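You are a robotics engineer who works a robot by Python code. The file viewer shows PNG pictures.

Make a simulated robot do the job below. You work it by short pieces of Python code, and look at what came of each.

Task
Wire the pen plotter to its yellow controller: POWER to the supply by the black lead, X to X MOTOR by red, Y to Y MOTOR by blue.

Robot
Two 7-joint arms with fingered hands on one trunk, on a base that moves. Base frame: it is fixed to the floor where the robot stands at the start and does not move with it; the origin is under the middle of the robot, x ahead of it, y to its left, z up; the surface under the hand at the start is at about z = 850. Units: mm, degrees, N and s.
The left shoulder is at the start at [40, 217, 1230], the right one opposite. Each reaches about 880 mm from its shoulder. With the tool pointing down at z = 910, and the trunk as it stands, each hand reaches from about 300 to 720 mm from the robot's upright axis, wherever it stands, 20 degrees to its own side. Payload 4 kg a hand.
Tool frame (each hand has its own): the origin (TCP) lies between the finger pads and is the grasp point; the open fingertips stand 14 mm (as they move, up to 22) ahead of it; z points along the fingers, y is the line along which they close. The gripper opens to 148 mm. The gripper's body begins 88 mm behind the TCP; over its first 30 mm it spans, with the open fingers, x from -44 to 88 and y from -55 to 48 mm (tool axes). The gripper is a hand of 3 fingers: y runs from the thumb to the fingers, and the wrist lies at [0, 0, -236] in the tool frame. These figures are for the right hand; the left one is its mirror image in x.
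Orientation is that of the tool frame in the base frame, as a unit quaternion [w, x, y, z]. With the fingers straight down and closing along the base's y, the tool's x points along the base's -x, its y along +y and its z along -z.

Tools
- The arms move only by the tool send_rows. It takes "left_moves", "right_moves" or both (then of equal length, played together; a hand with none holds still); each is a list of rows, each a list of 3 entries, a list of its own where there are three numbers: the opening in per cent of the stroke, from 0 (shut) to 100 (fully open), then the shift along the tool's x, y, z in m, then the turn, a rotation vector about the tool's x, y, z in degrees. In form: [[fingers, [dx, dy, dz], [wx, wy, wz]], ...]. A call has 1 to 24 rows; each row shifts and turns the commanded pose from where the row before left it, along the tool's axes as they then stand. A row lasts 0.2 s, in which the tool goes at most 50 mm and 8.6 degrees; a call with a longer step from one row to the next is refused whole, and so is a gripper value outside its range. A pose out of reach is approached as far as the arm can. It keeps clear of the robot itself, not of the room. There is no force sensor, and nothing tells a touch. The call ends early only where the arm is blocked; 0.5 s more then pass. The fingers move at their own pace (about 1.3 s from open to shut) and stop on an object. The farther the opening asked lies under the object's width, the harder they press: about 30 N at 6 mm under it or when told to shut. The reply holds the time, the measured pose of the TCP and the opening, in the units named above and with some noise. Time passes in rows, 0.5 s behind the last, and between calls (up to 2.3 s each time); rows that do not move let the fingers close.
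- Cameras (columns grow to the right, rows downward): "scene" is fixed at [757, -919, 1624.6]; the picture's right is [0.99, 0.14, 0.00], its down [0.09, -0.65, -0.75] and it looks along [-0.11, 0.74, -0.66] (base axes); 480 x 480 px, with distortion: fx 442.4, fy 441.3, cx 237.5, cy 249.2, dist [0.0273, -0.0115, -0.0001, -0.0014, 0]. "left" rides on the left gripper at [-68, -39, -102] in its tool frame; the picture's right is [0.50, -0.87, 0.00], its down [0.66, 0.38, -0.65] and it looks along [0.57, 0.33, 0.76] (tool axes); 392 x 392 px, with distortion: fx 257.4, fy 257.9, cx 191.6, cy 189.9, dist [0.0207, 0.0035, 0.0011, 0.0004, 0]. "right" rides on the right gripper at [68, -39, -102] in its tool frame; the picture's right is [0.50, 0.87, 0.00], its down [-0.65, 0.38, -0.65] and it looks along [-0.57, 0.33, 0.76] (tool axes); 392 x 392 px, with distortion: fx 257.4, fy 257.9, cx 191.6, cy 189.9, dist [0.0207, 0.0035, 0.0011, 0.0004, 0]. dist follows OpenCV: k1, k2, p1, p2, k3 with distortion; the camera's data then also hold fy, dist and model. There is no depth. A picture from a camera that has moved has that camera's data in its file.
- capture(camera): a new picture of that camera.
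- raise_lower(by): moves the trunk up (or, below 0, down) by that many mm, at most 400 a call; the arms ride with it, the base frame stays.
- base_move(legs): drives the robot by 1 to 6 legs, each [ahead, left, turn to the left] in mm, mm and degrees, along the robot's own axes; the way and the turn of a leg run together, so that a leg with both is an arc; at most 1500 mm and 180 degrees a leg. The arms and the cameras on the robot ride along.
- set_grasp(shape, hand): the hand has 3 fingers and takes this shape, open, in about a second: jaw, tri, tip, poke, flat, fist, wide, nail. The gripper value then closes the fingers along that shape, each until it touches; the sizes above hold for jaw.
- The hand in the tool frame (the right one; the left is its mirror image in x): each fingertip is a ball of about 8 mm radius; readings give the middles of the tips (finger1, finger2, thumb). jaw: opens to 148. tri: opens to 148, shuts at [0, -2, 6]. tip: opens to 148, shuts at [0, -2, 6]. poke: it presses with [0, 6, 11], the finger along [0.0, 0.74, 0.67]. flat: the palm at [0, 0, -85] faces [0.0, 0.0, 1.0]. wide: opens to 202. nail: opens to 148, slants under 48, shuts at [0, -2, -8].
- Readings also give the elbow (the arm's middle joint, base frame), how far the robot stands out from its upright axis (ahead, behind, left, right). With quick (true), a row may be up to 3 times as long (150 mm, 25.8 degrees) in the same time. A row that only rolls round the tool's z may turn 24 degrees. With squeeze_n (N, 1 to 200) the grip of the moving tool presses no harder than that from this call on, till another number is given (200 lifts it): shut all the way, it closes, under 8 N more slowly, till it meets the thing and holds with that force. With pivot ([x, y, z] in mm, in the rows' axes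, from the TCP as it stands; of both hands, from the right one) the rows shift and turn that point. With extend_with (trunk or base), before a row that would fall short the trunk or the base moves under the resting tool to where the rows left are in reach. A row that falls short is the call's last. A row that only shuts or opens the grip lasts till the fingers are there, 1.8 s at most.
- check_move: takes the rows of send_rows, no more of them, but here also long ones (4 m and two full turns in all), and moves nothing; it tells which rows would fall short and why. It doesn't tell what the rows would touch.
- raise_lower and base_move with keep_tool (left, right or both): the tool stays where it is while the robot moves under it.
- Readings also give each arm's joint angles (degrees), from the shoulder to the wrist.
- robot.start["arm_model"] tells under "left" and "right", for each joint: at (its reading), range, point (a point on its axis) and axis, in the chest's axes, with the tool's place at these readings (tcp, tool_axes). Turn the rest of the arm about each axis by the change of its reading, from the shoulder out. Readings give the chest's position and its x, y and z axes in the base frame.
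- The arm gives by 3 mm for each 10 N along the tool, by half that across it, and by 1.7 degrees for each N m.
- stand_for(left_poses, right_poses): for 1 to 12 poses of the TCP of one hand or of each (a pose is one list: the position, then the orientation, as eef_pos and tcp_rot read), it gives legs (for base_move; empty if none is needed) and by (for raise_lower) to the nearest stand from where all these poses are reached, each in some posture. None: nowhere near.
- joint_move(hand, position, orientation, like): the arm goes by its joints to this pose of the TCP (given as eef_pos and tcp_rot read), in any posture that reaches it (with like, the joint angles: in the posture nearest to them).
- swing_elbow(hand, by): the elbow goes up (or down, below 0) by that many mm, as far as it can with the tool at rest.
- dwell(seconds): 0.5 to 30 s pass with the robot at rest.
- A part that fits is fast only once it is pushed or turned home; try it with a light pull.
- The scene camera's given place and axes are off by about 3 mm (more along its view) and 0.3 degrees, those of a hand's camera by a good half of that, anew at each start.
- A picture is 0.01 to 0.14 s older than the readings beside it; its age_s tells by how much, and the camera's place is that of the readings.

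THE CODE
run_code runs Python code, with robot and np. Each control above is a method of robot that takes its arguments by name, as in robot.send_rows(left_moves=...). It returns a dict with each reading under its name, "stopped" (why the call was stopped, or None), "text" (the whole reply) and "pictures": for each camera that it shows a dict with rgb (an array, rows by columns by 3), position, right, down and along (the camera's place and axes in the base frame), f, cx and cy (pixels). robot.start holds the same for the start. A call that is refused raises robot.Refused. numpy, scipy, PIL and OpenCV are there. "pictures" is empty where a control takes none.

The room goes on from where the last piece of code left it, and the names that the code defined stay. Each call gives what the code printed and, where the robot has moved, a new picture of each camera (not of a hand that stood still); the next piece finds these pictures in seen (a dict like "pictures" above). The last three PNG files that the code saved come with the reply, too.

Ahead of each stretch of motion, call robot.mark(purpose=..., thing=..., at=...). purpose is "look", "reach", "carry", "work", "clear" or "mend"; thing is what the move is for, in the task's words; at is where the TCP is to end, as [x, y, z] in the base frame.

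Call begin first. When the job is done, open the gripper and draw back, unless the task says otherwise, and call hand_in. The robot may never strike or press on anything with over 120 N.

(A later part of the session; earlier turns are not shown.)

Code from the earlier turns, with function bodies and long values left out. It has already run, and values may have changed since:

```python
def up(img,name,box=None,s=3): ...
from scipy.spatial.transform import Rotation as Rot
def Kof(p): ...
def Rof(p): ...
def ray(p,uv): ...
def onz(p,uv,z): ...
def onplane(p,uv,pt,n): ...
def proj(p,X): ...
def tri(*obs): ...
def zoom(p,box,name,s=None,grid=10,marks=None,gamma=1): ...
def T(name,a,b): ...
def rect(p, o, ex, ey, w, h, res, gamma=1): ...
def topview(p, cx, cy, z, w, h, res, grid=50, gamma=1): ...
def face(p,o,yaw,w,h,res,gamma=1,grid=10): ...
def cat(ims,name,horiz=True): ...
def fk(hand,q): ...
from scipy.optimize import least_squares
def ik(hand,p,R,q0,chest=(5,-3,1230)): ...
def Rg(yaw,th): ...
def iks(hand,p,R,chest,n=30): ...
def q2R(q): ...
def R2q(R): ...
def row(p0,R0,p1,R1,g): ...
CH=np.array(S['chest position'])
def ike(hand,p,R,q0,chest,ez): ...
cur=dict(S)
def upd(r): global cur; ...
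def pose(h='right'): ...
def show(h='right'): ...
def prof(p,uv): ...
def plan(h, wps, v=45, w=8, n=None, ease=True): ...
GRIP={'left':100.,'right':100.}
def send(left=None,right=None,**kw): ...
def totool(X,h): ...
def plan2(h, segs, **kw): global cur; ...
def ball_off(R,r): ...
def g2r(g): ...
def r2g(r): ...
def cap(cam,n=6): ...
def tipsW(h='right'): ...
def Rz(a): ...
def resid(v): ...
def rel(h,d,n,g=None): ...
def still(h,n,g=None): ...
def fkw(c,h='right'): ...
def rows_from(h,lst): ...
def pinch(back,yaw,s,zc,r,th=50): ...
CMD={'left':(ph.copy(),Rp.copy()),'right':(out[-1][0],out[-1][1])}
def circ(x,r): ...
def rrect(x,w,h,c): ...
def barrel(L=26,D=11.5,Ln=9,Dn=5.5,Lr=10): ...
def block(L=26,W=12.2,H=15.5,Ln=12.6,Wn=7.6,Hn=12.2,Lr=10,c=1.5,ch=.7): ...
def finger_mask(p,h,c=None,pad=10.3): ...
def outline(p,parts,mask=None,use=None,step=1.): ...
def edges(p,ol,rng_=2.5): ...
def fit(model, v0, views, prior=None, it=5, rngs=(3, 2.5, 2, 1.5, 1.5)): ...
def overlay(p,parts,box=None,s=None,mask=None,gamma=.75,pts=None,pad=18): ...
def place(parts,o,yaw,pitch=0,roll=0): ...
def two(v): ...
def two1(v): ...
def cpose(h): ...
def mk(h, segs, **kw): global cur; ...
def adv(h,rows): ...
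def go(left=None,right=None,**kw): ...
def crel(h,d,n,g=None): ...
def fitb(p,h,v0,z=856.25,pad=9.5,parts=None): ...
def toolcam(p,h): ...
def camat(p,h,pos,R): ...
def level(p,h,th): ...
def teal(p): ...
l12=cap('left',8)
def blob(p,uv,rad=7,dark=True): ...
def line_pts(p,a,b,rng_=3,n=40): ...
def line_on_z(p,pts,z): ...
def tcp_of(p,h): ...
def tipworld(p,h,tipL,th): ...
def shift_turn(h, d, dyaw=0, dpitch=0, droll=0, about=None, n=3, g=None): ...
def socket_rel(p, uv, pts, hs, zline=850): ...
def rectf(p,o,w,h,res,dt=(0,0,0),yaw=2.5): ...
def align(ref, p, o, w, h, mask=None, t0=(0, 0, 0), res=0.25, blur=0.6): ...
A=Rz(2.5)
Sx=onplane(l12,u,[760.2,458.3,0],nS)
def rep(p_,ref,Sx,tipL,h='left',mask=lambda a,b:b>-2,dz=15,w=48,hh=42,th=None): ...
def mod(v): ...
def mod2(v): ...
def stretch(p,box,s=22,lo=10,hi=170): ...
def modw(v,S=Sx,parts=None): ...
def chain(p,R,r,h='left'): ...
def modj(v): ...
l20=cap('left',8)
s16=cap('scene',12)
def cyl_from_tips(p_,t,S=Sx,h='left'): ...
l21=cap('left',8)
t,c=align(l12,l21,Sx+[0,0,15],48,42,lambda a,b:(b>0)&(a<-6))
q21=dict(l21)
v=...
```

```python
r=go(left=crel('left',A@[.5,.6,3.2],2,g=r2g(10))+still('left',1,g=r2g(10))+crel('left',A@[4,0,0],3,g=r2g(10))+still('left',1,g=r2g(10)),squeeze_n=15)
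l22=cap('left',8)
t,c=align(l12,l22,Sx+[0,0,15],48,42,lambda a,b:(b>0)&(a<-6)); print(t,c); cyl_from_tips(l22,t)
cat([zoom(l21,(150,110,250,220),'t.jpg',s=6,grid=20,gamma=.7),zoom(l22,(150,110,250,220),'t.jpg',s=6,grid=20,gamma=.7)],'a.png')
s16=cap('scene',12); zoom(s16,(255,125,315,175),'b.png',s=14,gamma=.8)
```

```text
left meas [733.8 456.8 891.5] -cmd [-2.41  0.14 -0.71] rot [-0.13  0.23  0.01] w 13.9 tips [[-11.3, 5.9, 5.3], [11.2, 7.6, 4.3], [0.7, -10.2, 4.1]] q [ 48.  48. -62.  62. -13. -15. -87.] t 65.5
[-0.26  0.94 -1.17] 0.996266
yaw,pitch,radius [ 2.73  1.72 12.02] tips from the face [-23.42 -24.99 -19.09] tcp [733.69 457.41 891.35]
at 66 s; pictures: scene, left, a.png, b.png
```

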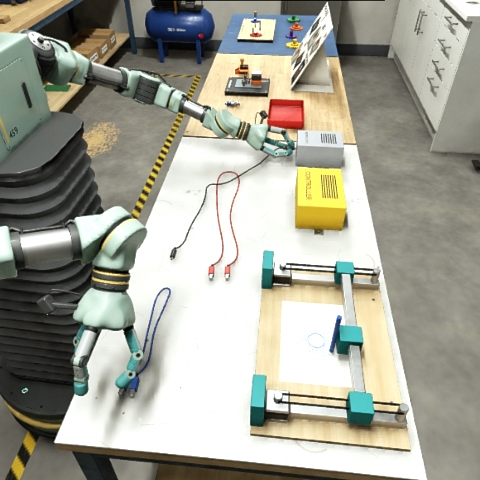

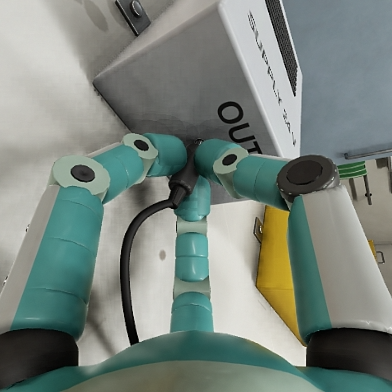

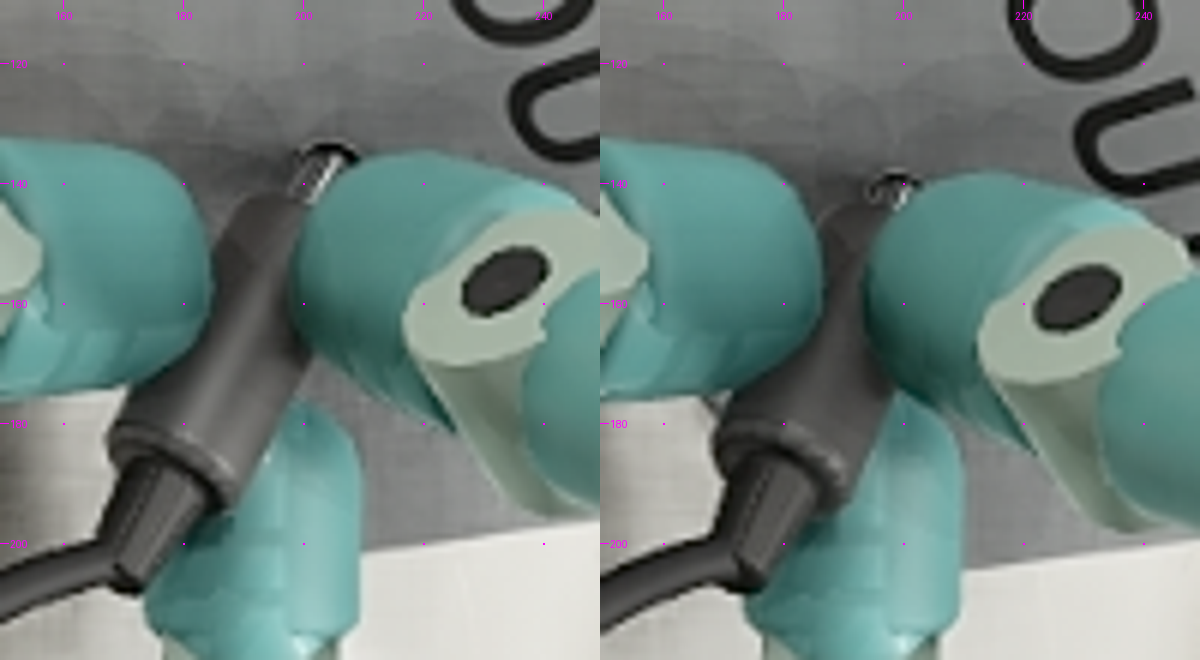

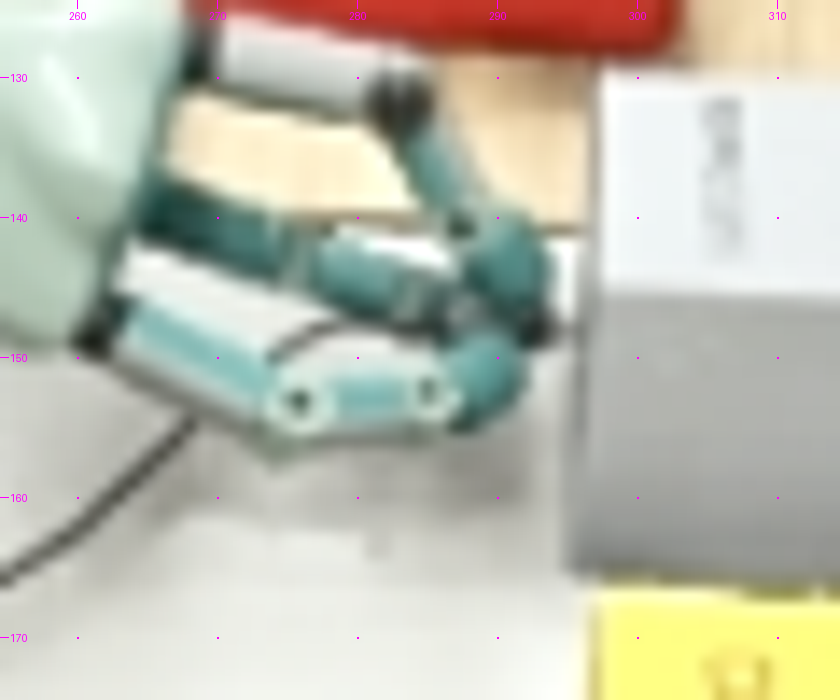

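```python
r=go(left=crel('left',A@[5,0,0],4)+still('left',1),squeeze_n=20)
l23=cap('left',8)
t,c=align(l12,l23,Sx+[0,0,15],48,42,lambda a,b:(b>0)&(a<-6)); print(t,c); cyl_from_tips(l23,t)
cat([zoom(l22,(150,110,250,220),'t.jpg',s=6,grid=20,gamma=.7),zoom(l23,(150,110,250,220),'t.jpg',s=6,grid=20,gamma=.7)],'a.png')
s16=cap('scene',12); zoom(s16,(255,125,315,175),'b.png',s=14,gamma=.8)
```

```text
left meas [736.  457.9 892.1] -cmd [-5.2   1.02 -0.11] rot [-0.15  0.35 -0.1 ] w 14.6 tips [[-9.6, 7.6, 4.0], [10.5, 8.6, 4.0], [0.3, -7.3, 3.0]] q [ 48.  47. -63.  61. -13. -14. -87.] t 66.7
[-0.32  0.74 -0.38] 0.99603397
yaw,pitch,radius [ 2.7   5.58 10.74] tips from the face [-23.32 -23.81 -18.26] tcp [735.84 457.96 891.25]
at 67 s; pictures: scene, a.png, b.png
```

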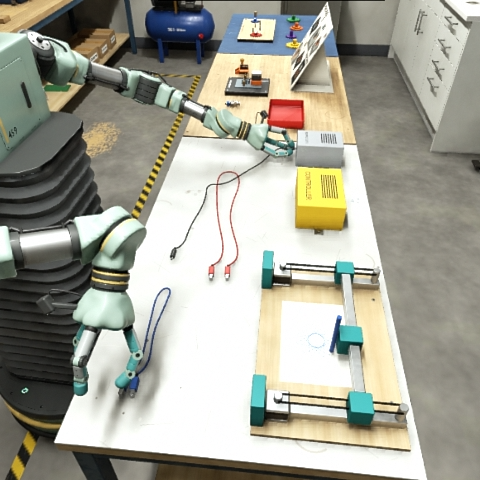

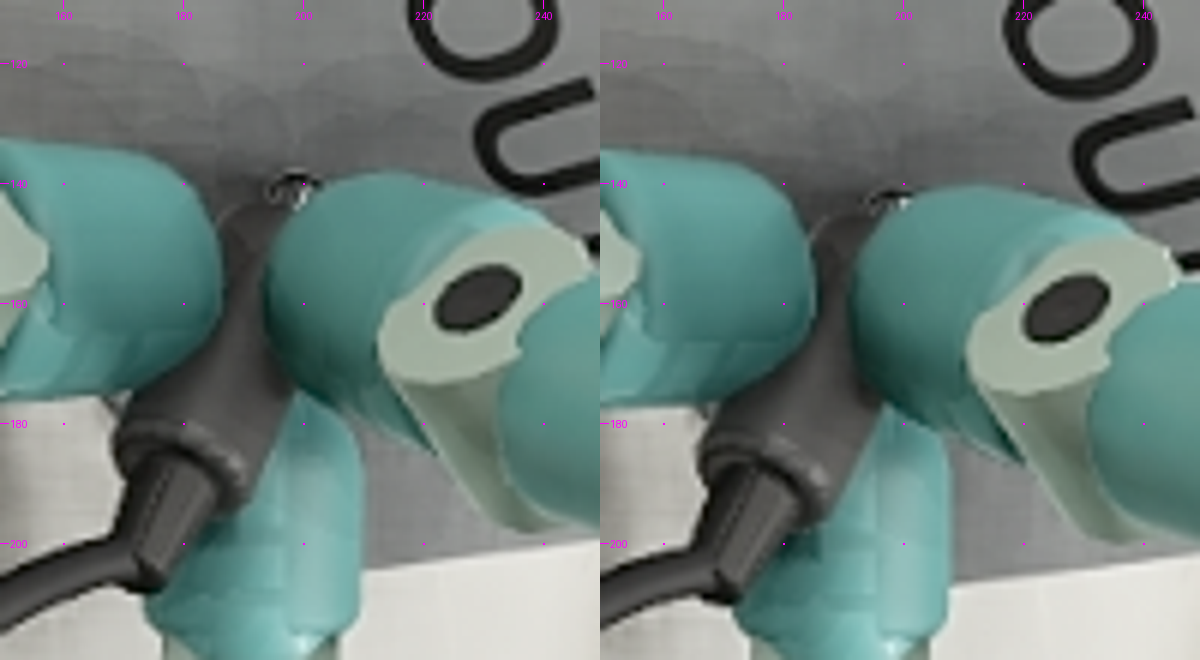

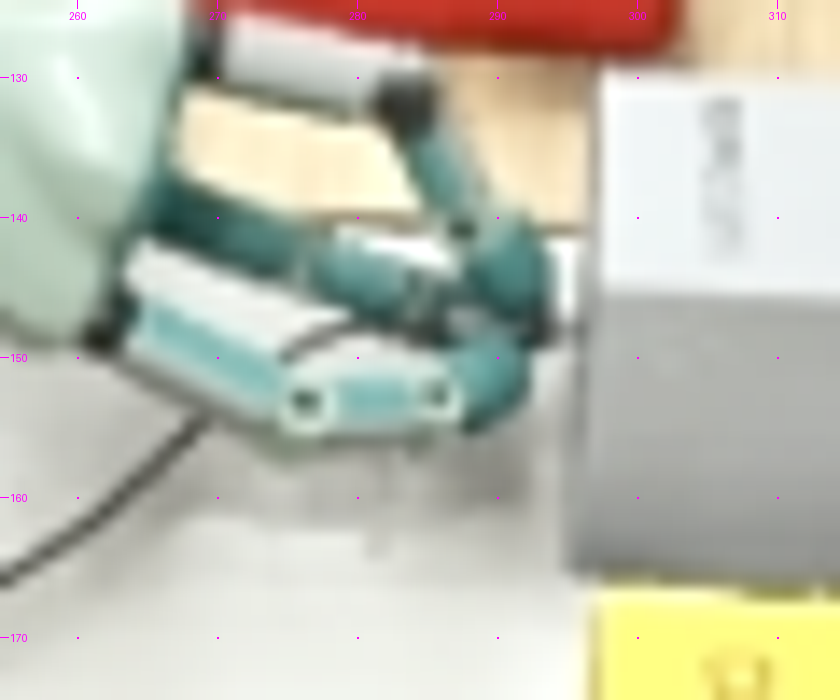

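```python
l23=cap('left',16); t,c=align(l12,l23,Sx+[0,0,15],48,42,lambda a,b:(b>0)&(a<2)); print(t,c)
q23=dict(l23); q23['position']=np.array(l23['position'])+t
ims=[]
for pt in (-6,0,6):
    v,sd,e=fit(modj,[0,0,6,2.5+.75*pt-2,pt,12.5,27.5],[(q23,teal(l23),[0,2])],prior=[.05,.05,3,20,.01,.01,.01],it=6); print(v,e)
    ims.append(overlay(q23,modj(v),box=(160,132,215,218),s=8,gamma=.6,pts=proj(q23,Sx)))
cat(ims,'a.png')
s16=cap('scene',30)
for pt in (-6,0,6): print(pt,proj(s16,[Sx-d*Rot.from_euler('ZY',[2.5,-pt],degrees=True).as_matrix()[:,0] for d in (0,6,33,43)]).round(1).tolist())
zoom(s16,(272,138,302,160),'b.png',s=36,gamma=.7,grid=5)
```

```text
[-0.47  0.8  -0.32] 0.9912258
[ 0.   -0.    7.85 -3.62 -6.   12.5  27.5 ] (25, 0.2824627487876242)
[-0.01  0.    7.96 -3.45 -0.   12.5  27.5 ] (48, 0.4535576839822055)
[-0.01  0.01  6.57  1.75  6.   12.5  27.5 ] (46, 0.6069875370712203)
-6 [[296.4, 147.3], [294.6, 147.1], [286.8, 145.9], [283.9, 145.5]]
0 [[296.4, 147.3], [294.6, 147.2], [286.7, 146.8], [283.7, 146.7]]
6 [[296.4, 147.3], [294.6, 147.4], [286.6, 147.8], [283.7, 147.9]]
at 67 s; pictures: a.png, b.png
```

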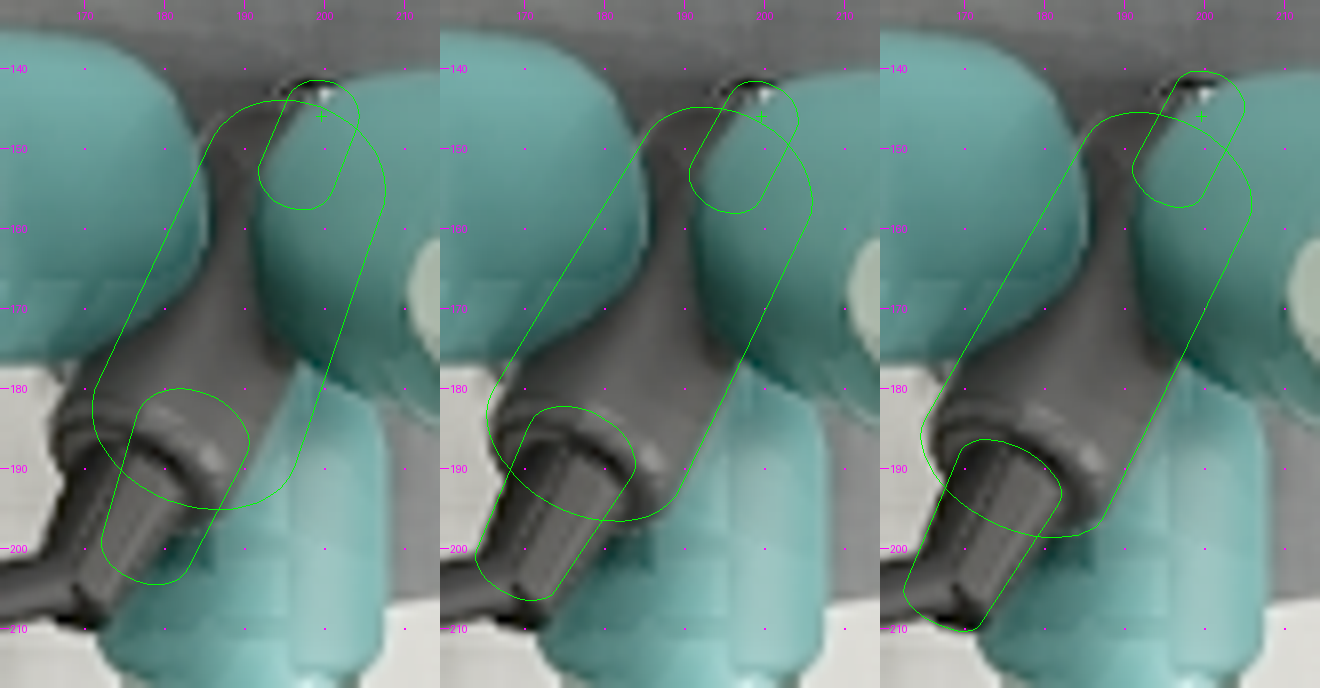

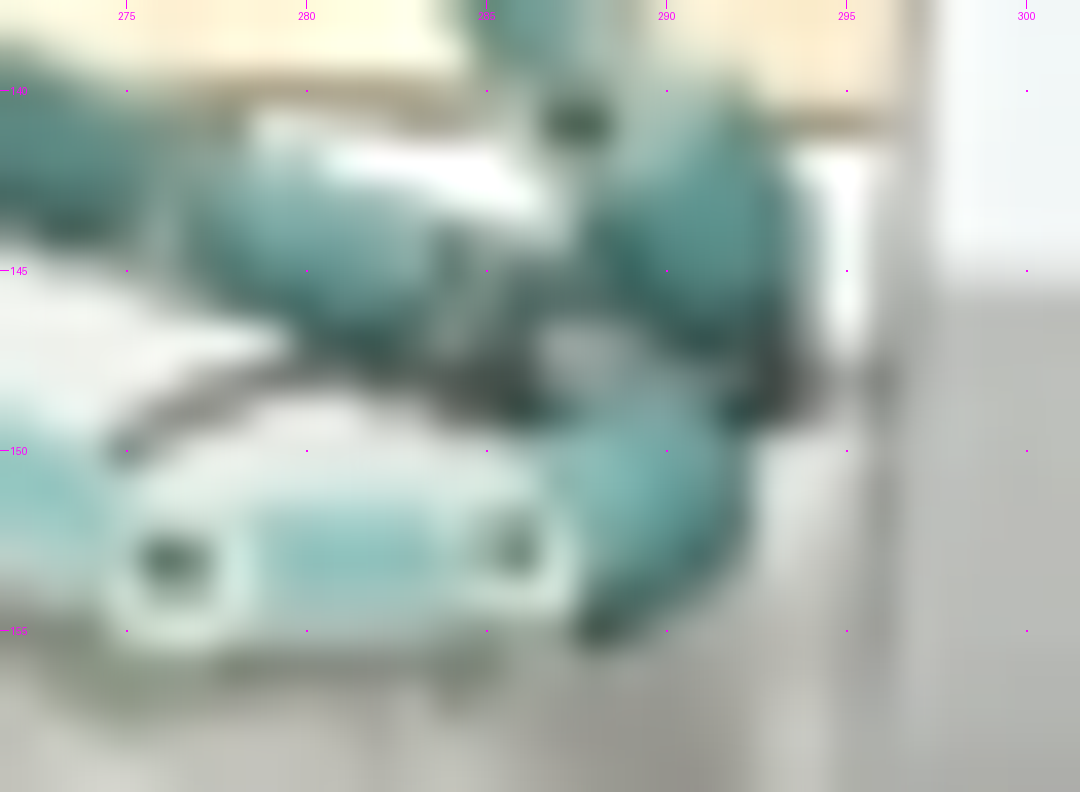

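```python
r=go(left=crel('left',A@[.5,0,3.2],3)+still('left',1))
l24=cap('left',10)
t,c=align(l12,l24,Sx+[0,0,15],48,42,lambda a,b:(b>0)&(a<-6)); print(t,c); cyl_from_tips(l24,t)
cat([zoom(l23,(150,110,250,220),'t.jpg',s=6,grid=20,gamma=.7),zoom(l24,(150,110,250,220),'t.jpg',s=6,grid=20,gamma=.7)],'a.png')
s17=cap('scene',20); zoom(s17,(272,138,302,160),'b.png',s=30,gamma=.7,grid=5)
```

```text
left meas [738.2 456.8 894.3] -cmd [-3.5  -0.1  -1.11] rot [ 0.03  0.3  -0.07] w 14.1 tips [[-9.6, 7.6, 4.0], [10.5, 8.6, 4.0], [-0.1, -9.3, 3.2]] q [ 49.  48. -64.  61. -13. -14. -87.] t 67.9
[ 0.41  1.13 -0.32] 0.9870155
yaw,pitch,radius [ 2.18 -6.19 11.55] tips from the face [-19.41 -19.53 -16.58] tcp [738.97 458.38 893.76]
at 68 s; pictures: scene, left, a.png, b.png
```

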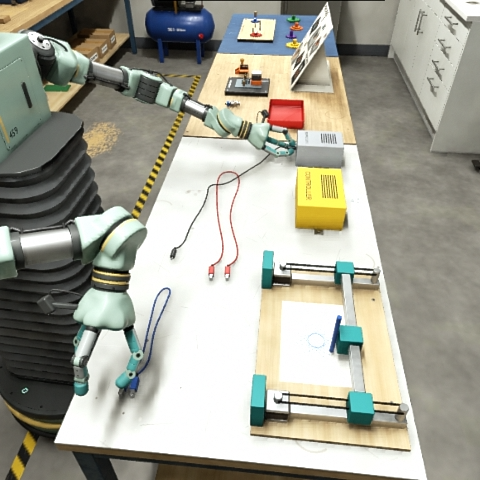

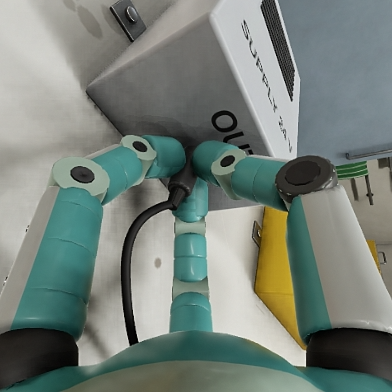

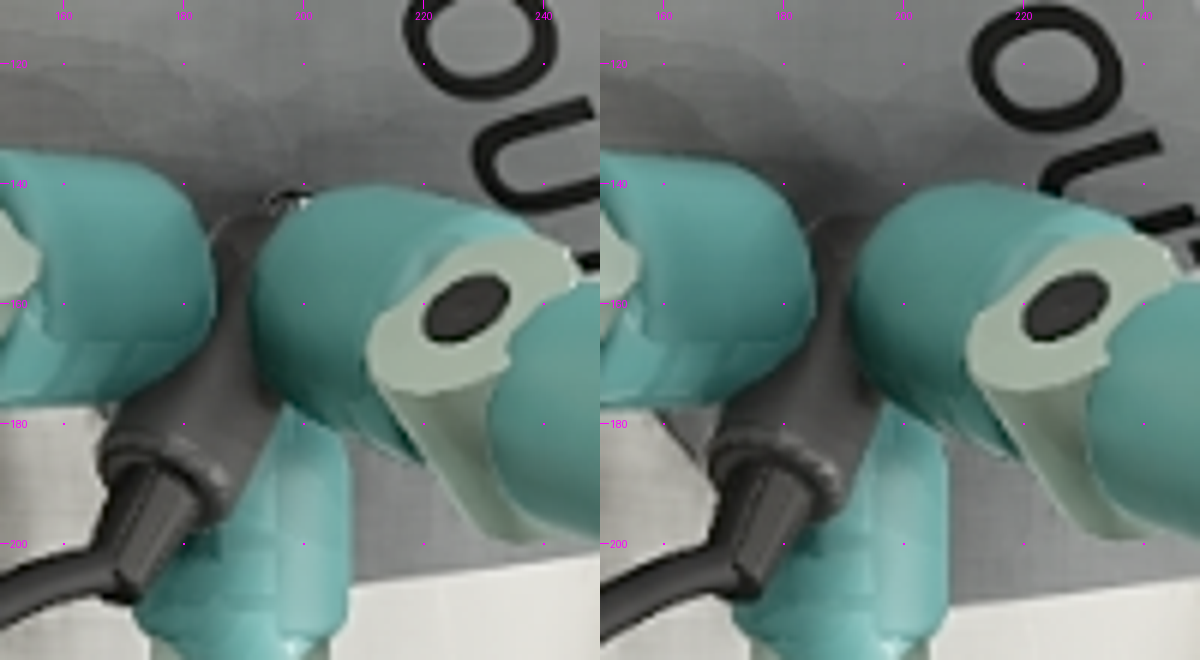

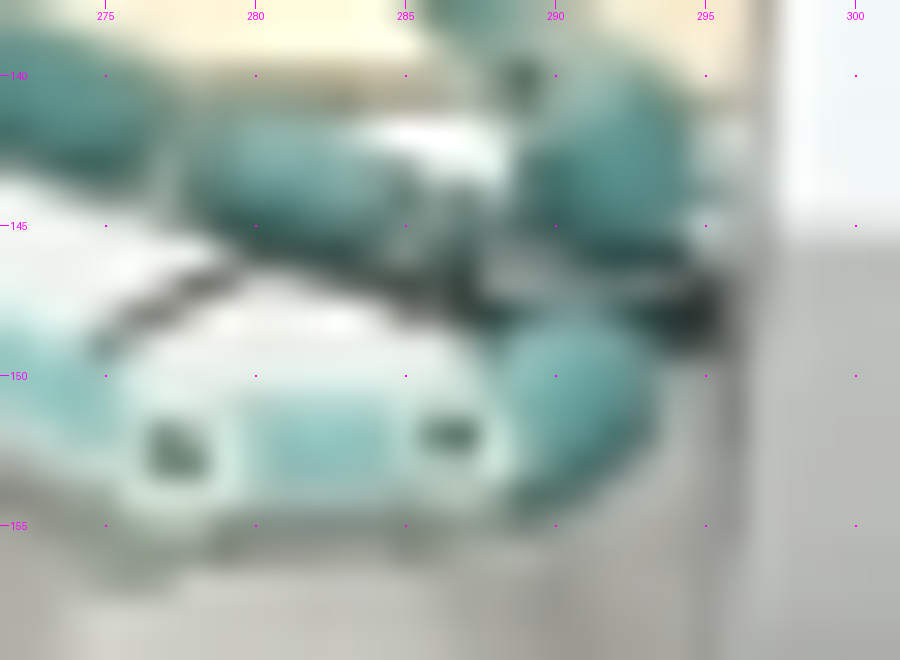

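```python
r=go(left=crel('left',A@[3,0,-1.2],2)+crel('left',A@[3,0,0],2)+still('left',1))
l25=cap('left',10)
t,c=align(l12,l25,Sx+[0,0,15],48,42,lambda a,b:(b>0)&(a<-6)); print(t,c); cyl_from_tips(l25,t)
cat([zoom(l24,(150,110,250,220),'t.jpg',s=6,grid=20,gamma=.7),zoom(l25,(150,110,250,220),'t.jpg',s=6,grid=20,gamma=.7)],'a.png')
s18=cap('scene',20); zoom(s18,(272,138,302,160),'b.png',s=30,gamma=.7,grid=5)
```

```text
left meas [740.5 458.7 893.9] -cmd [-7.2   1.54 -0.31] rot [-0.06  0.3   0.06] w 15.1 tips [[-9.6, 7.6, 4.0], [10.5, 8.6, 4.0], [-0.1, -8.5, 3.0]] q [ 50.  47. -64.  59. -13. -13. -87.] t 69.0
[-0.63 -0.07  1.28] 0.97783566
yaw,pitch,radius [ 0.34 -4.67 11.29] tips from the face [-17.31 -16.78 -14.13] tcp [741.51 458.99 893.57]
at 69 s; pictures: scene, a.png, b.png
```

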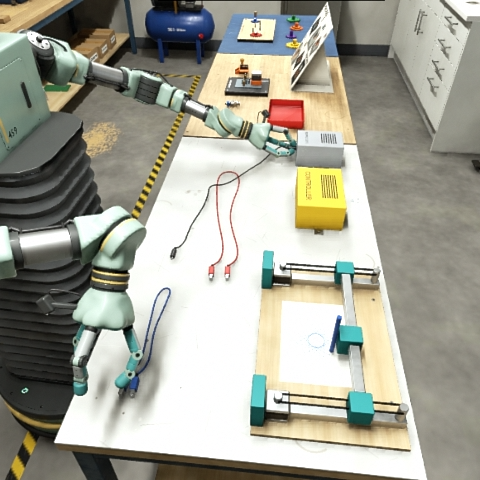

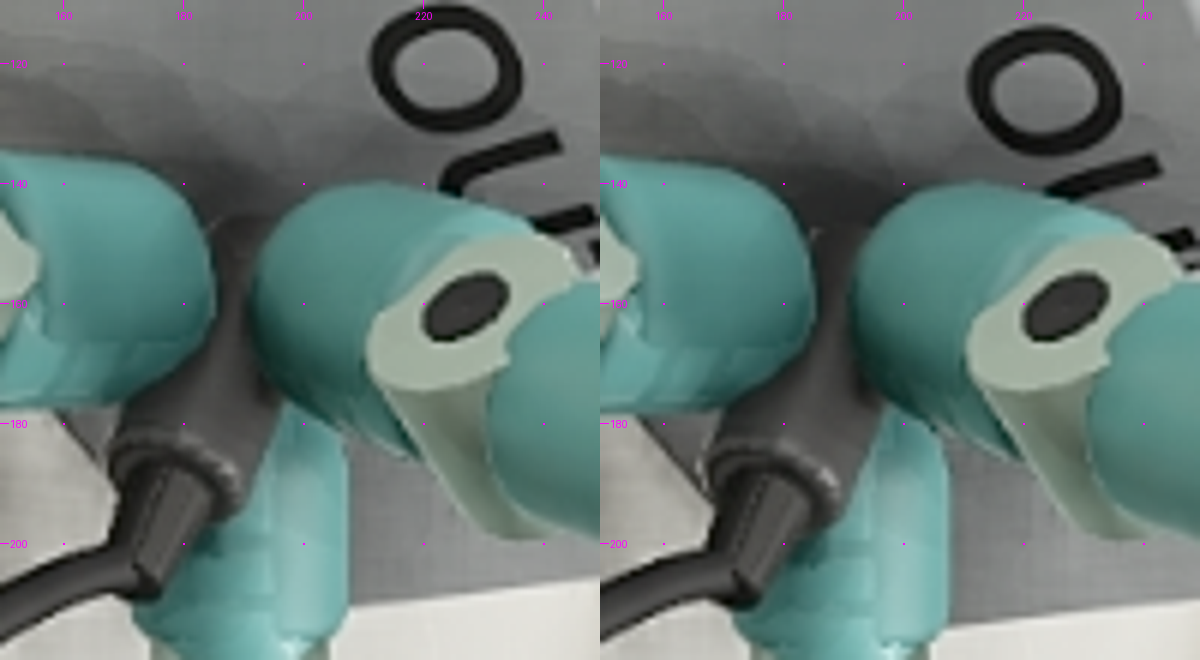

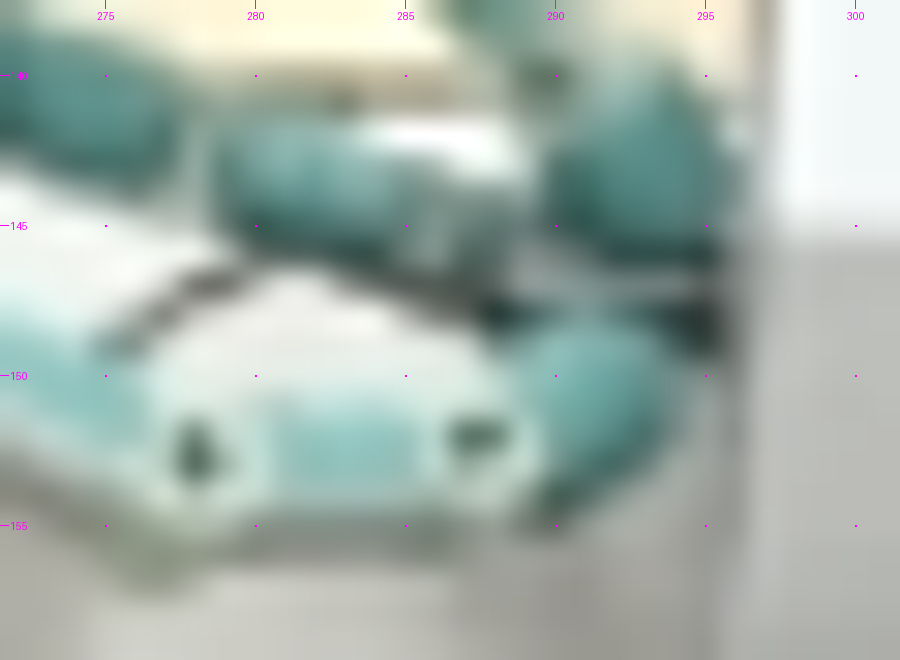

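```python
r=go(left=crel('left',A@[-9.3,0,-.8],4)+still('left',1))
l26=cap('left',10)
t,c=align(l12,l26,Sx+[0,0,15],48,42,lambda a,b:(b>0)&(a<-6)); print(t,c); cyl_from_tips(l26,t)
cat([zoom(l25,(150,110,250,220),'t.jpg',s=6,grid=20,gamma=.7),zoom(l26,(150,110,250,220),'t.jpg',s=6,grid=20,gamma=.7)],'a.png')
s19=cap('scene',20); zoom(s19,(272,138,302,160),'b.png',s=30,gamma=.7,grid=5)
```

```text
left meas [740.3 458.  893.6] -cmd [1.89 1.24 0.19] rot [-0.08  0.19 -0.05] w 14.4 tips [[-9.6, 7.6, 4.0], [10.8, 6.8, 4.6], [0.6, -9.0, 4.3]] q [ 48.  47. -63.  61. -14. -14. -87.] t 70.6
[-0.35  0.03 -0.75] 0.9822602
yaw,pitch,radius [ 1.21 -4.16 11.17] tips from the face [-18.68 -17.41 -14.14] tcp [740.   458.44 893.28]
at 71 s; pictures: scene, a.png, b.png
```

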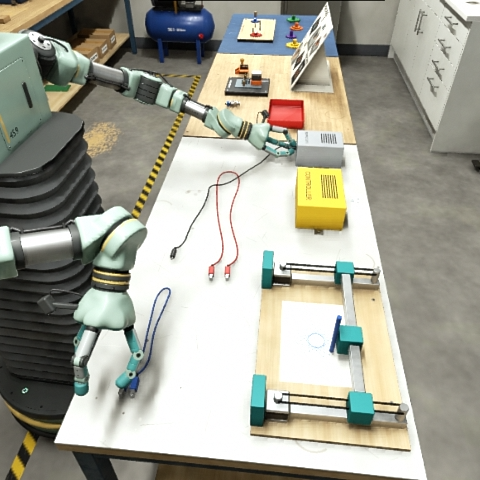

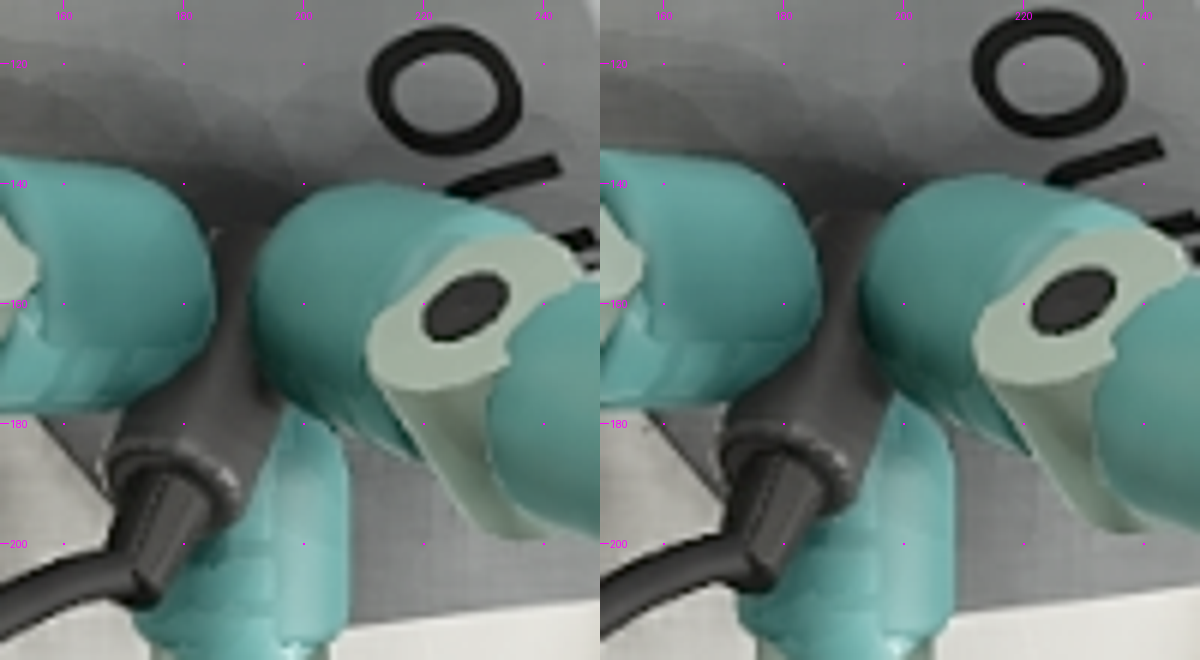

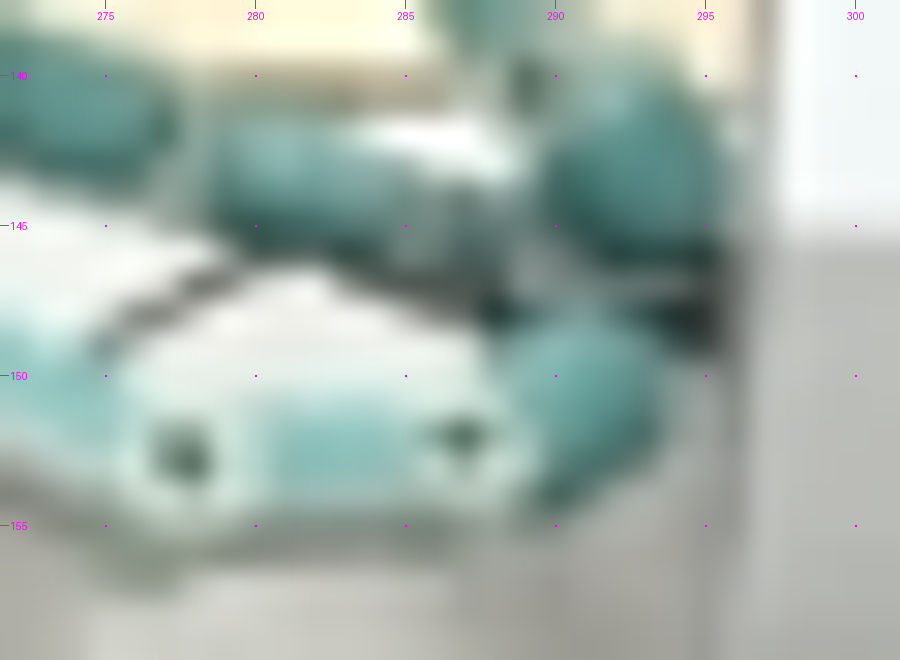

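```python
p,R=cpose('left')
robot.mark(purpose='clear',thing='first plug of the black lead',at=(p+A@[-35,0,40]).tolist())
rows=crel('left',A@[1.5,0,0],1,g=r2g(18))+still('left',1,g=r2g(25))
CM=dict(CMD); CMD['left']=adv('left',rows); GRIP['left']=r2g(25)
rows+=mk('left',[[(p+A@[-8,0,14],None,None),(p+A@[-35,0,40],None,None)]],v=18); CMD=CM
r=go(left=rows)
l27=cap('left',10)
t,c=align(l12,l27,Sx+[0,0,15],48,42,lambda a,b:(b>0)); print(t,c)
q27=dict(l27); q27['position']=np.array(l27['position'])+t
v,sd,e=fit(modj,[0,0,0.5,2.5,0,12.5,27.5],[(q27,teal(l27),[0,2])],prior=[.2,.2,3,1.5,1.5,.01,.01],it=6); print(v,sd,e)
overlay(q27,modj(v)[:1],pad=40).save('a.png'); zoom(l27,(130,70,260,200),'b.png',s=8,gamma=.7)
s20=cap('scene',16); topview(s20,600,100,853,900,500,.8).save('c.png')
```

```text
left meas [703.5 454.6 932.7] -cmd [ 0.06 -0.63 -0.71] rot [-0.03  0.24 -0.12] w 33.8 tips [[-22.0, 12.5, 5.7], [20.9, 13.2, 5.0], [-0.2, -24.9, 5.8]] q [ 50.  57. -67.  78.  -4. -25. -85.] t 73.3
[0.34 1.9  0.77] 0.9977174
[-0.04  0.05  0.52  3.39  0.6  12.5  27.5 ] [0.16 0.19 0.69 0.83 1.24 0.01 0.01] (31, 0.18234012734859217)
at 73 s; pictures: scene, left, a.png, b.png, c.png
```

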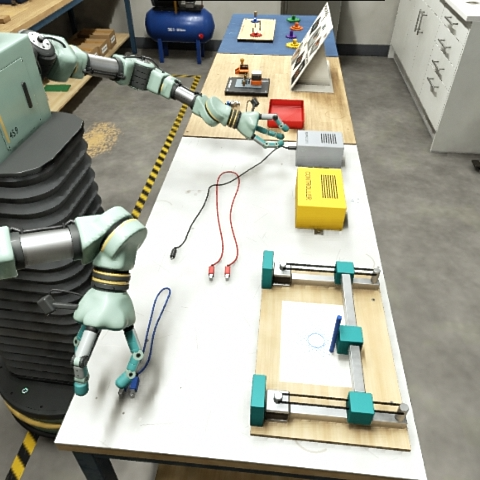

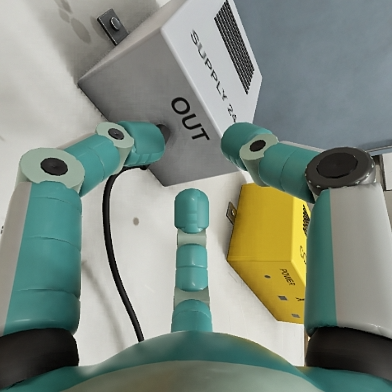

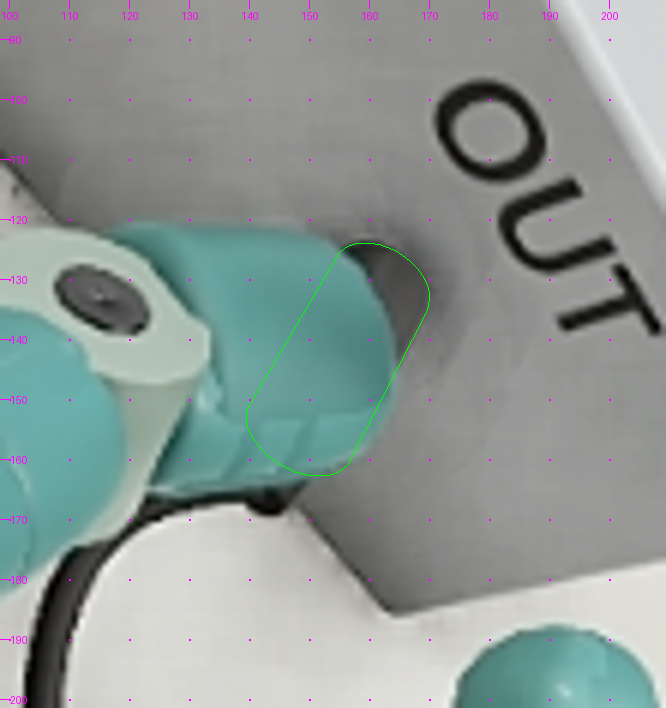

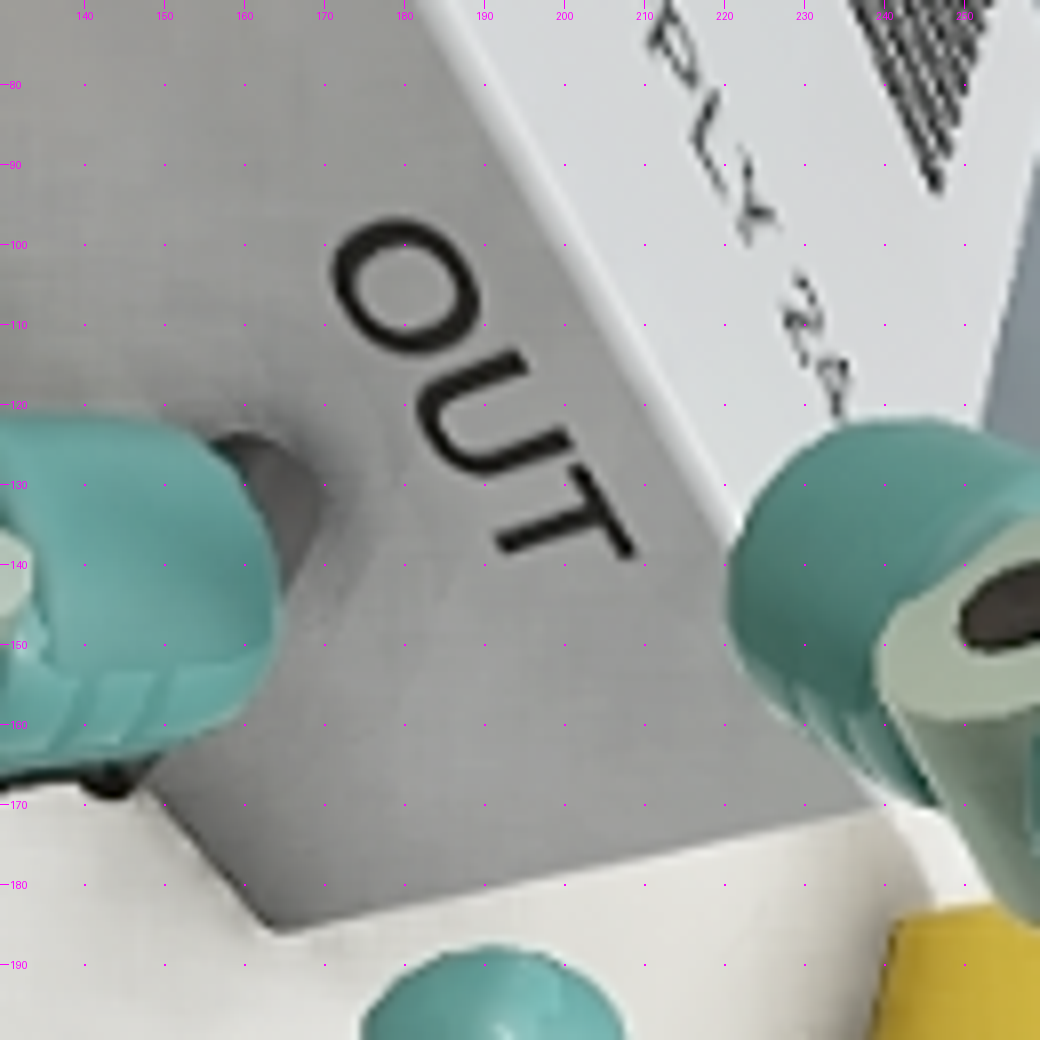

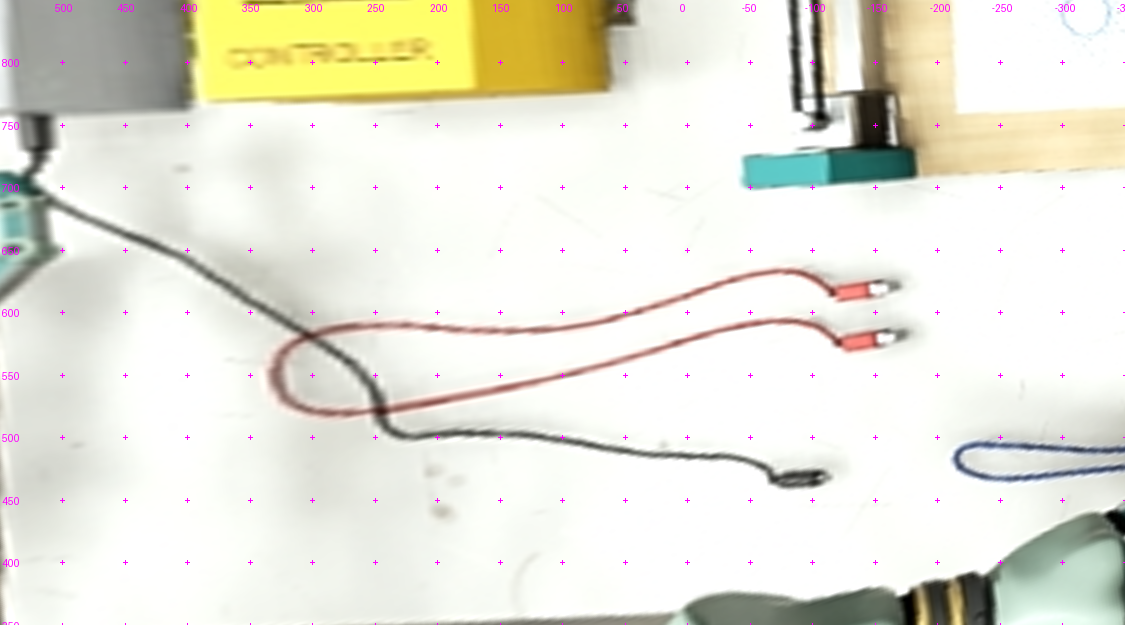

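```python
def Rv(yaw,h='right',roll=0):
    # fingers down, finger2 on the side the plug's nose points to; roll about the plug's axis
    az=150 if h=='right' else 30; a=np.radians(yaw+az); x=np.array([np.cos(a),np.sin(a),0]); z=np.array([0,0,-1.])
    return Rot.from_rotvec(np.radians(roll)*Rz(yaw)[:,0]).as_matrix()@np.array([x,np.cross(z,x),z]).T
print(Rv(-88)@[-.866,.5,0], Rv(-45,roll=90)[:,2])
q=cur['right_joint angles']; print(q)
for ez in (1150,1250):
  q=cur['right_joint angles']
  for nm,p,R in [('mid',(470,-330,980),Rot.from_matrix(Rv(-45)).as_matrix()),('P1',(467,-98,864),Rv(-88)),('hand',(520,-20,940),Rv(-50)),('red',(582,-160,864),Rv(-80)),('red2',(622,-150,864),Rv(-80)),('roll45',(600,-80,960),Rv(-60,roll=45)),('roll90',(600,-20,1000),Rv(-45,roll=90)),('blue',(470,-490,864),Rv(-90))]:
    q,e,el=ike('right',p,R,q,CH,ez); print(ez,nm,q.round(),round(e,1),el.round())
q=cur['left_joint angles']
for ez in (1060,1140):
  q=cur['left_joint angles']
  for nm,p,R in [('hand',(505,0,940),Rg(-50,74)),('pow',(745,229,893),Rg(2.5,74)),('hand2',(580,0,1000),Rg(-45,74)),('X',(745,167,893),Rg(2.5,74)),('Y',(748,105,893),Rg(2.5,74))]:
    q,e,el=ike('left',p,R,q,CH,ez); print(ez,nm,q.round(),round(e,1),el.round())
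```

```text
[ 0.03 -1.    0.  ] [ 0.71  0.71 -0.  ]
[86.4, 61.9, -96.6, 96.4, 107.4, -135.5, -0.3]
1150 mid [  65.   55.  -58.  105.  128. -132.   79.] 0.0 [ 258. -500. 1150.]
1150 P1 [ 76.  27. -95. 101. 106. -97. 133.] 0.0 [ 370. -355. 1150.]
1150 hand [  76.   13.  -78.   84.  116. -119.  100.] 0.0 [ 394. -268. 1150.]
1150 red [ 76.  24. -90.  71. 109. -97.  97.] 0.0 [ 375. -341. 1150.]
1150 red2 [ 76.  17. -89.  55. 110. -97.  87.] 0.0 [ 389. -295. 1150.]
1150 roll45 [ 74.  37. -88. 108.  59. -64. 100.] 0.0 [ 337. -415. 1150.]
1150 roll90 [  66.   38. -100.  102.  -51.  -36.  169.] 0.1 [ 317. -419. 1103.]
1150 blue [ 59.  65. -70.  83. 108. -97.  75.] 0.0 [ 199. -537. 1150.]
1250 mid [  96.   58. -102.  105.  122.  -99.   62.] 0.0 [ 259. -510. 1250.]
1250 P1 [  96.   20. -124.  101.  108.  -67.  125.] 0.0 [ 391. -321. 1250.]
1250 hand [  94.   12. -108.   84.  122.  -88.   86.] 0.0 [ 403. -263. 1250.]
1250 red [  96.   17. -132.   71.  129.  -64.   82.] 0.0 [ 396. -304. 1250.]
1250 red2 [  96.    8. -144.   55.  150.  -63.   67.] 0.0 [ 405. -247. 1246.]
1250 roll45 [  96.   33. -119.  108.   49.  -47.  119.] 0.0 [ 360. -395. 1250.]
1250 roll90 [  66.   38. -100.  102.  -51.  -36.  169.] 0.2 [ 318. -419. 1103.]
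1250 blue [ 101.   61. -135.   83.  120.  -66.   64.] 0.0 [ 237. -526. 1249.]
1060 hand [ 54.  42. -90. 117.  -7. -33. -95.] 0.0 [ 279.  435. 1060.]
1060 pow [ 58.  32. -86.  74.  -5. -53. -65.] 0.0 [ 317.  384. 1060.]
1060 hand2 [  55.   37.  -74.  111.   21.  -37. -118.] 0.0 [ 299.  412. 1060.]
1060 X [ 60.  25. -90.  73.  -1. -61. -62.] 0.0 [ 338.  344. 1060.]
1060 Y [ 62.  17. -93.  69.   2. -65. -60.] 0.0 [ 355.  295. 1060.]
1140 hand [  75.   37. -118.  117.  -25.  -45.  -57.] 0.0 [ 333.  417. 1140.]
1140 pow [  77.   28. -123.   74.    3.  -61.  -34.] 0.0 [ 363.  363. 1140.]
1140 hand2 [  74.   38. -101.  111.   -2.  -36.  -81.] 0.0 [ 334.  415. 1140.]
1140 X [  78.   20. -125.   73.   10.  -67.  -33.] 0.0 [ 380.  318. 1140.]
1140 Y [  78.   11. -128.   69.   17.  -70.  -32.] 0.0 [ 392.  263. 1140.]
at 73 s; pictures: none, as the robot has not moved
```

```python
s20=cap('scene',16)
for uv in [(174,250.5),(172.3,258),(171.7,260.3)]: print(onz(s20,uv,856.3))
def gpose(back,yaw,s,rc,zc=858,h='right'):
    # pinch line at s along the plug; rc is the finger radius at the touch
    f=Rz(yaw)[:,0]; return np.array([back[0],back[1],zc+6])+(s+rc/2)*f, Rv(yaw,h)
gp,gR=gpose((466,-68),-88,22,16.45)
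rr=mk('right',[[((470,-330,985),Rv(-45),r2g(26)),(gp+[0,-8,70],Rv(-84),r2g(23)),(gp+[0,0,32],gR,r2g(22))]],v=42)
rl=mk('left',[[((640,380,990),Rg(-10,72),None),((520,170,1000),Rg(-35,74),r2g(24))]],n=len(rr))
print(len(rr),robot.check_move(left_moves=rl,right_moves=rr)['text'])
robot.mark(purpose='reach',thing='second plug of the black lead',at=gp.tolist())
r=go(left=rl,right=rr)
r8=cap('right',8)
zoom(r8,(0,0,392,392),'a.png',s=3,grid=20)
topview(r8,467,-85,856.3,100,80,.12,10).save('b.png')
```

```text
[468.16 -84.35 856.3 ]
[ 471.12 -113.34  856.3 ]
[ 471.81 -122.04  856.3 ]
18 every row is in reach
left fingertips at the last pose, as now bent (base frame): [[535.0, 186.0, 987.0], [510.0, 152.0, 986.0], [531.0, 162.0, 1023.0]]
right fingertips at the last pose, as now bent (base frame): [[500.0, -77.0, 890.0], [468.0, -137.0, 890.0], [432.0, -79.0, 889.0]]
left meas [ 523.4  168.7 1000.6] -cmd [ 3.4 -1.3  0.6] rot [-0.14  0.32 -0.11] w 32.8 tips [[-20.8, 11.9, 5.9], [20.9, 13.2, 5.0], [0.1, -23.6, 5.6]] q [ 51.  64. -78. 128.   1. -34. -95.] t 78.2
right meas [468.9 -97.8 898.4] -cmd [1.85 0.41 2.4 ] rot [-0.04 -0.16  0.26] w 27.3 tips [[18.1, 10.6, 6.5], [-19.1, 11.1, 5.5], [0.0, -21.4, 6.0]] q [  89.   26. -106.  104.  110.  -88.  132.] t 78.2
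at 78 s; pictures: scene, right, left, a.png, b.png
```

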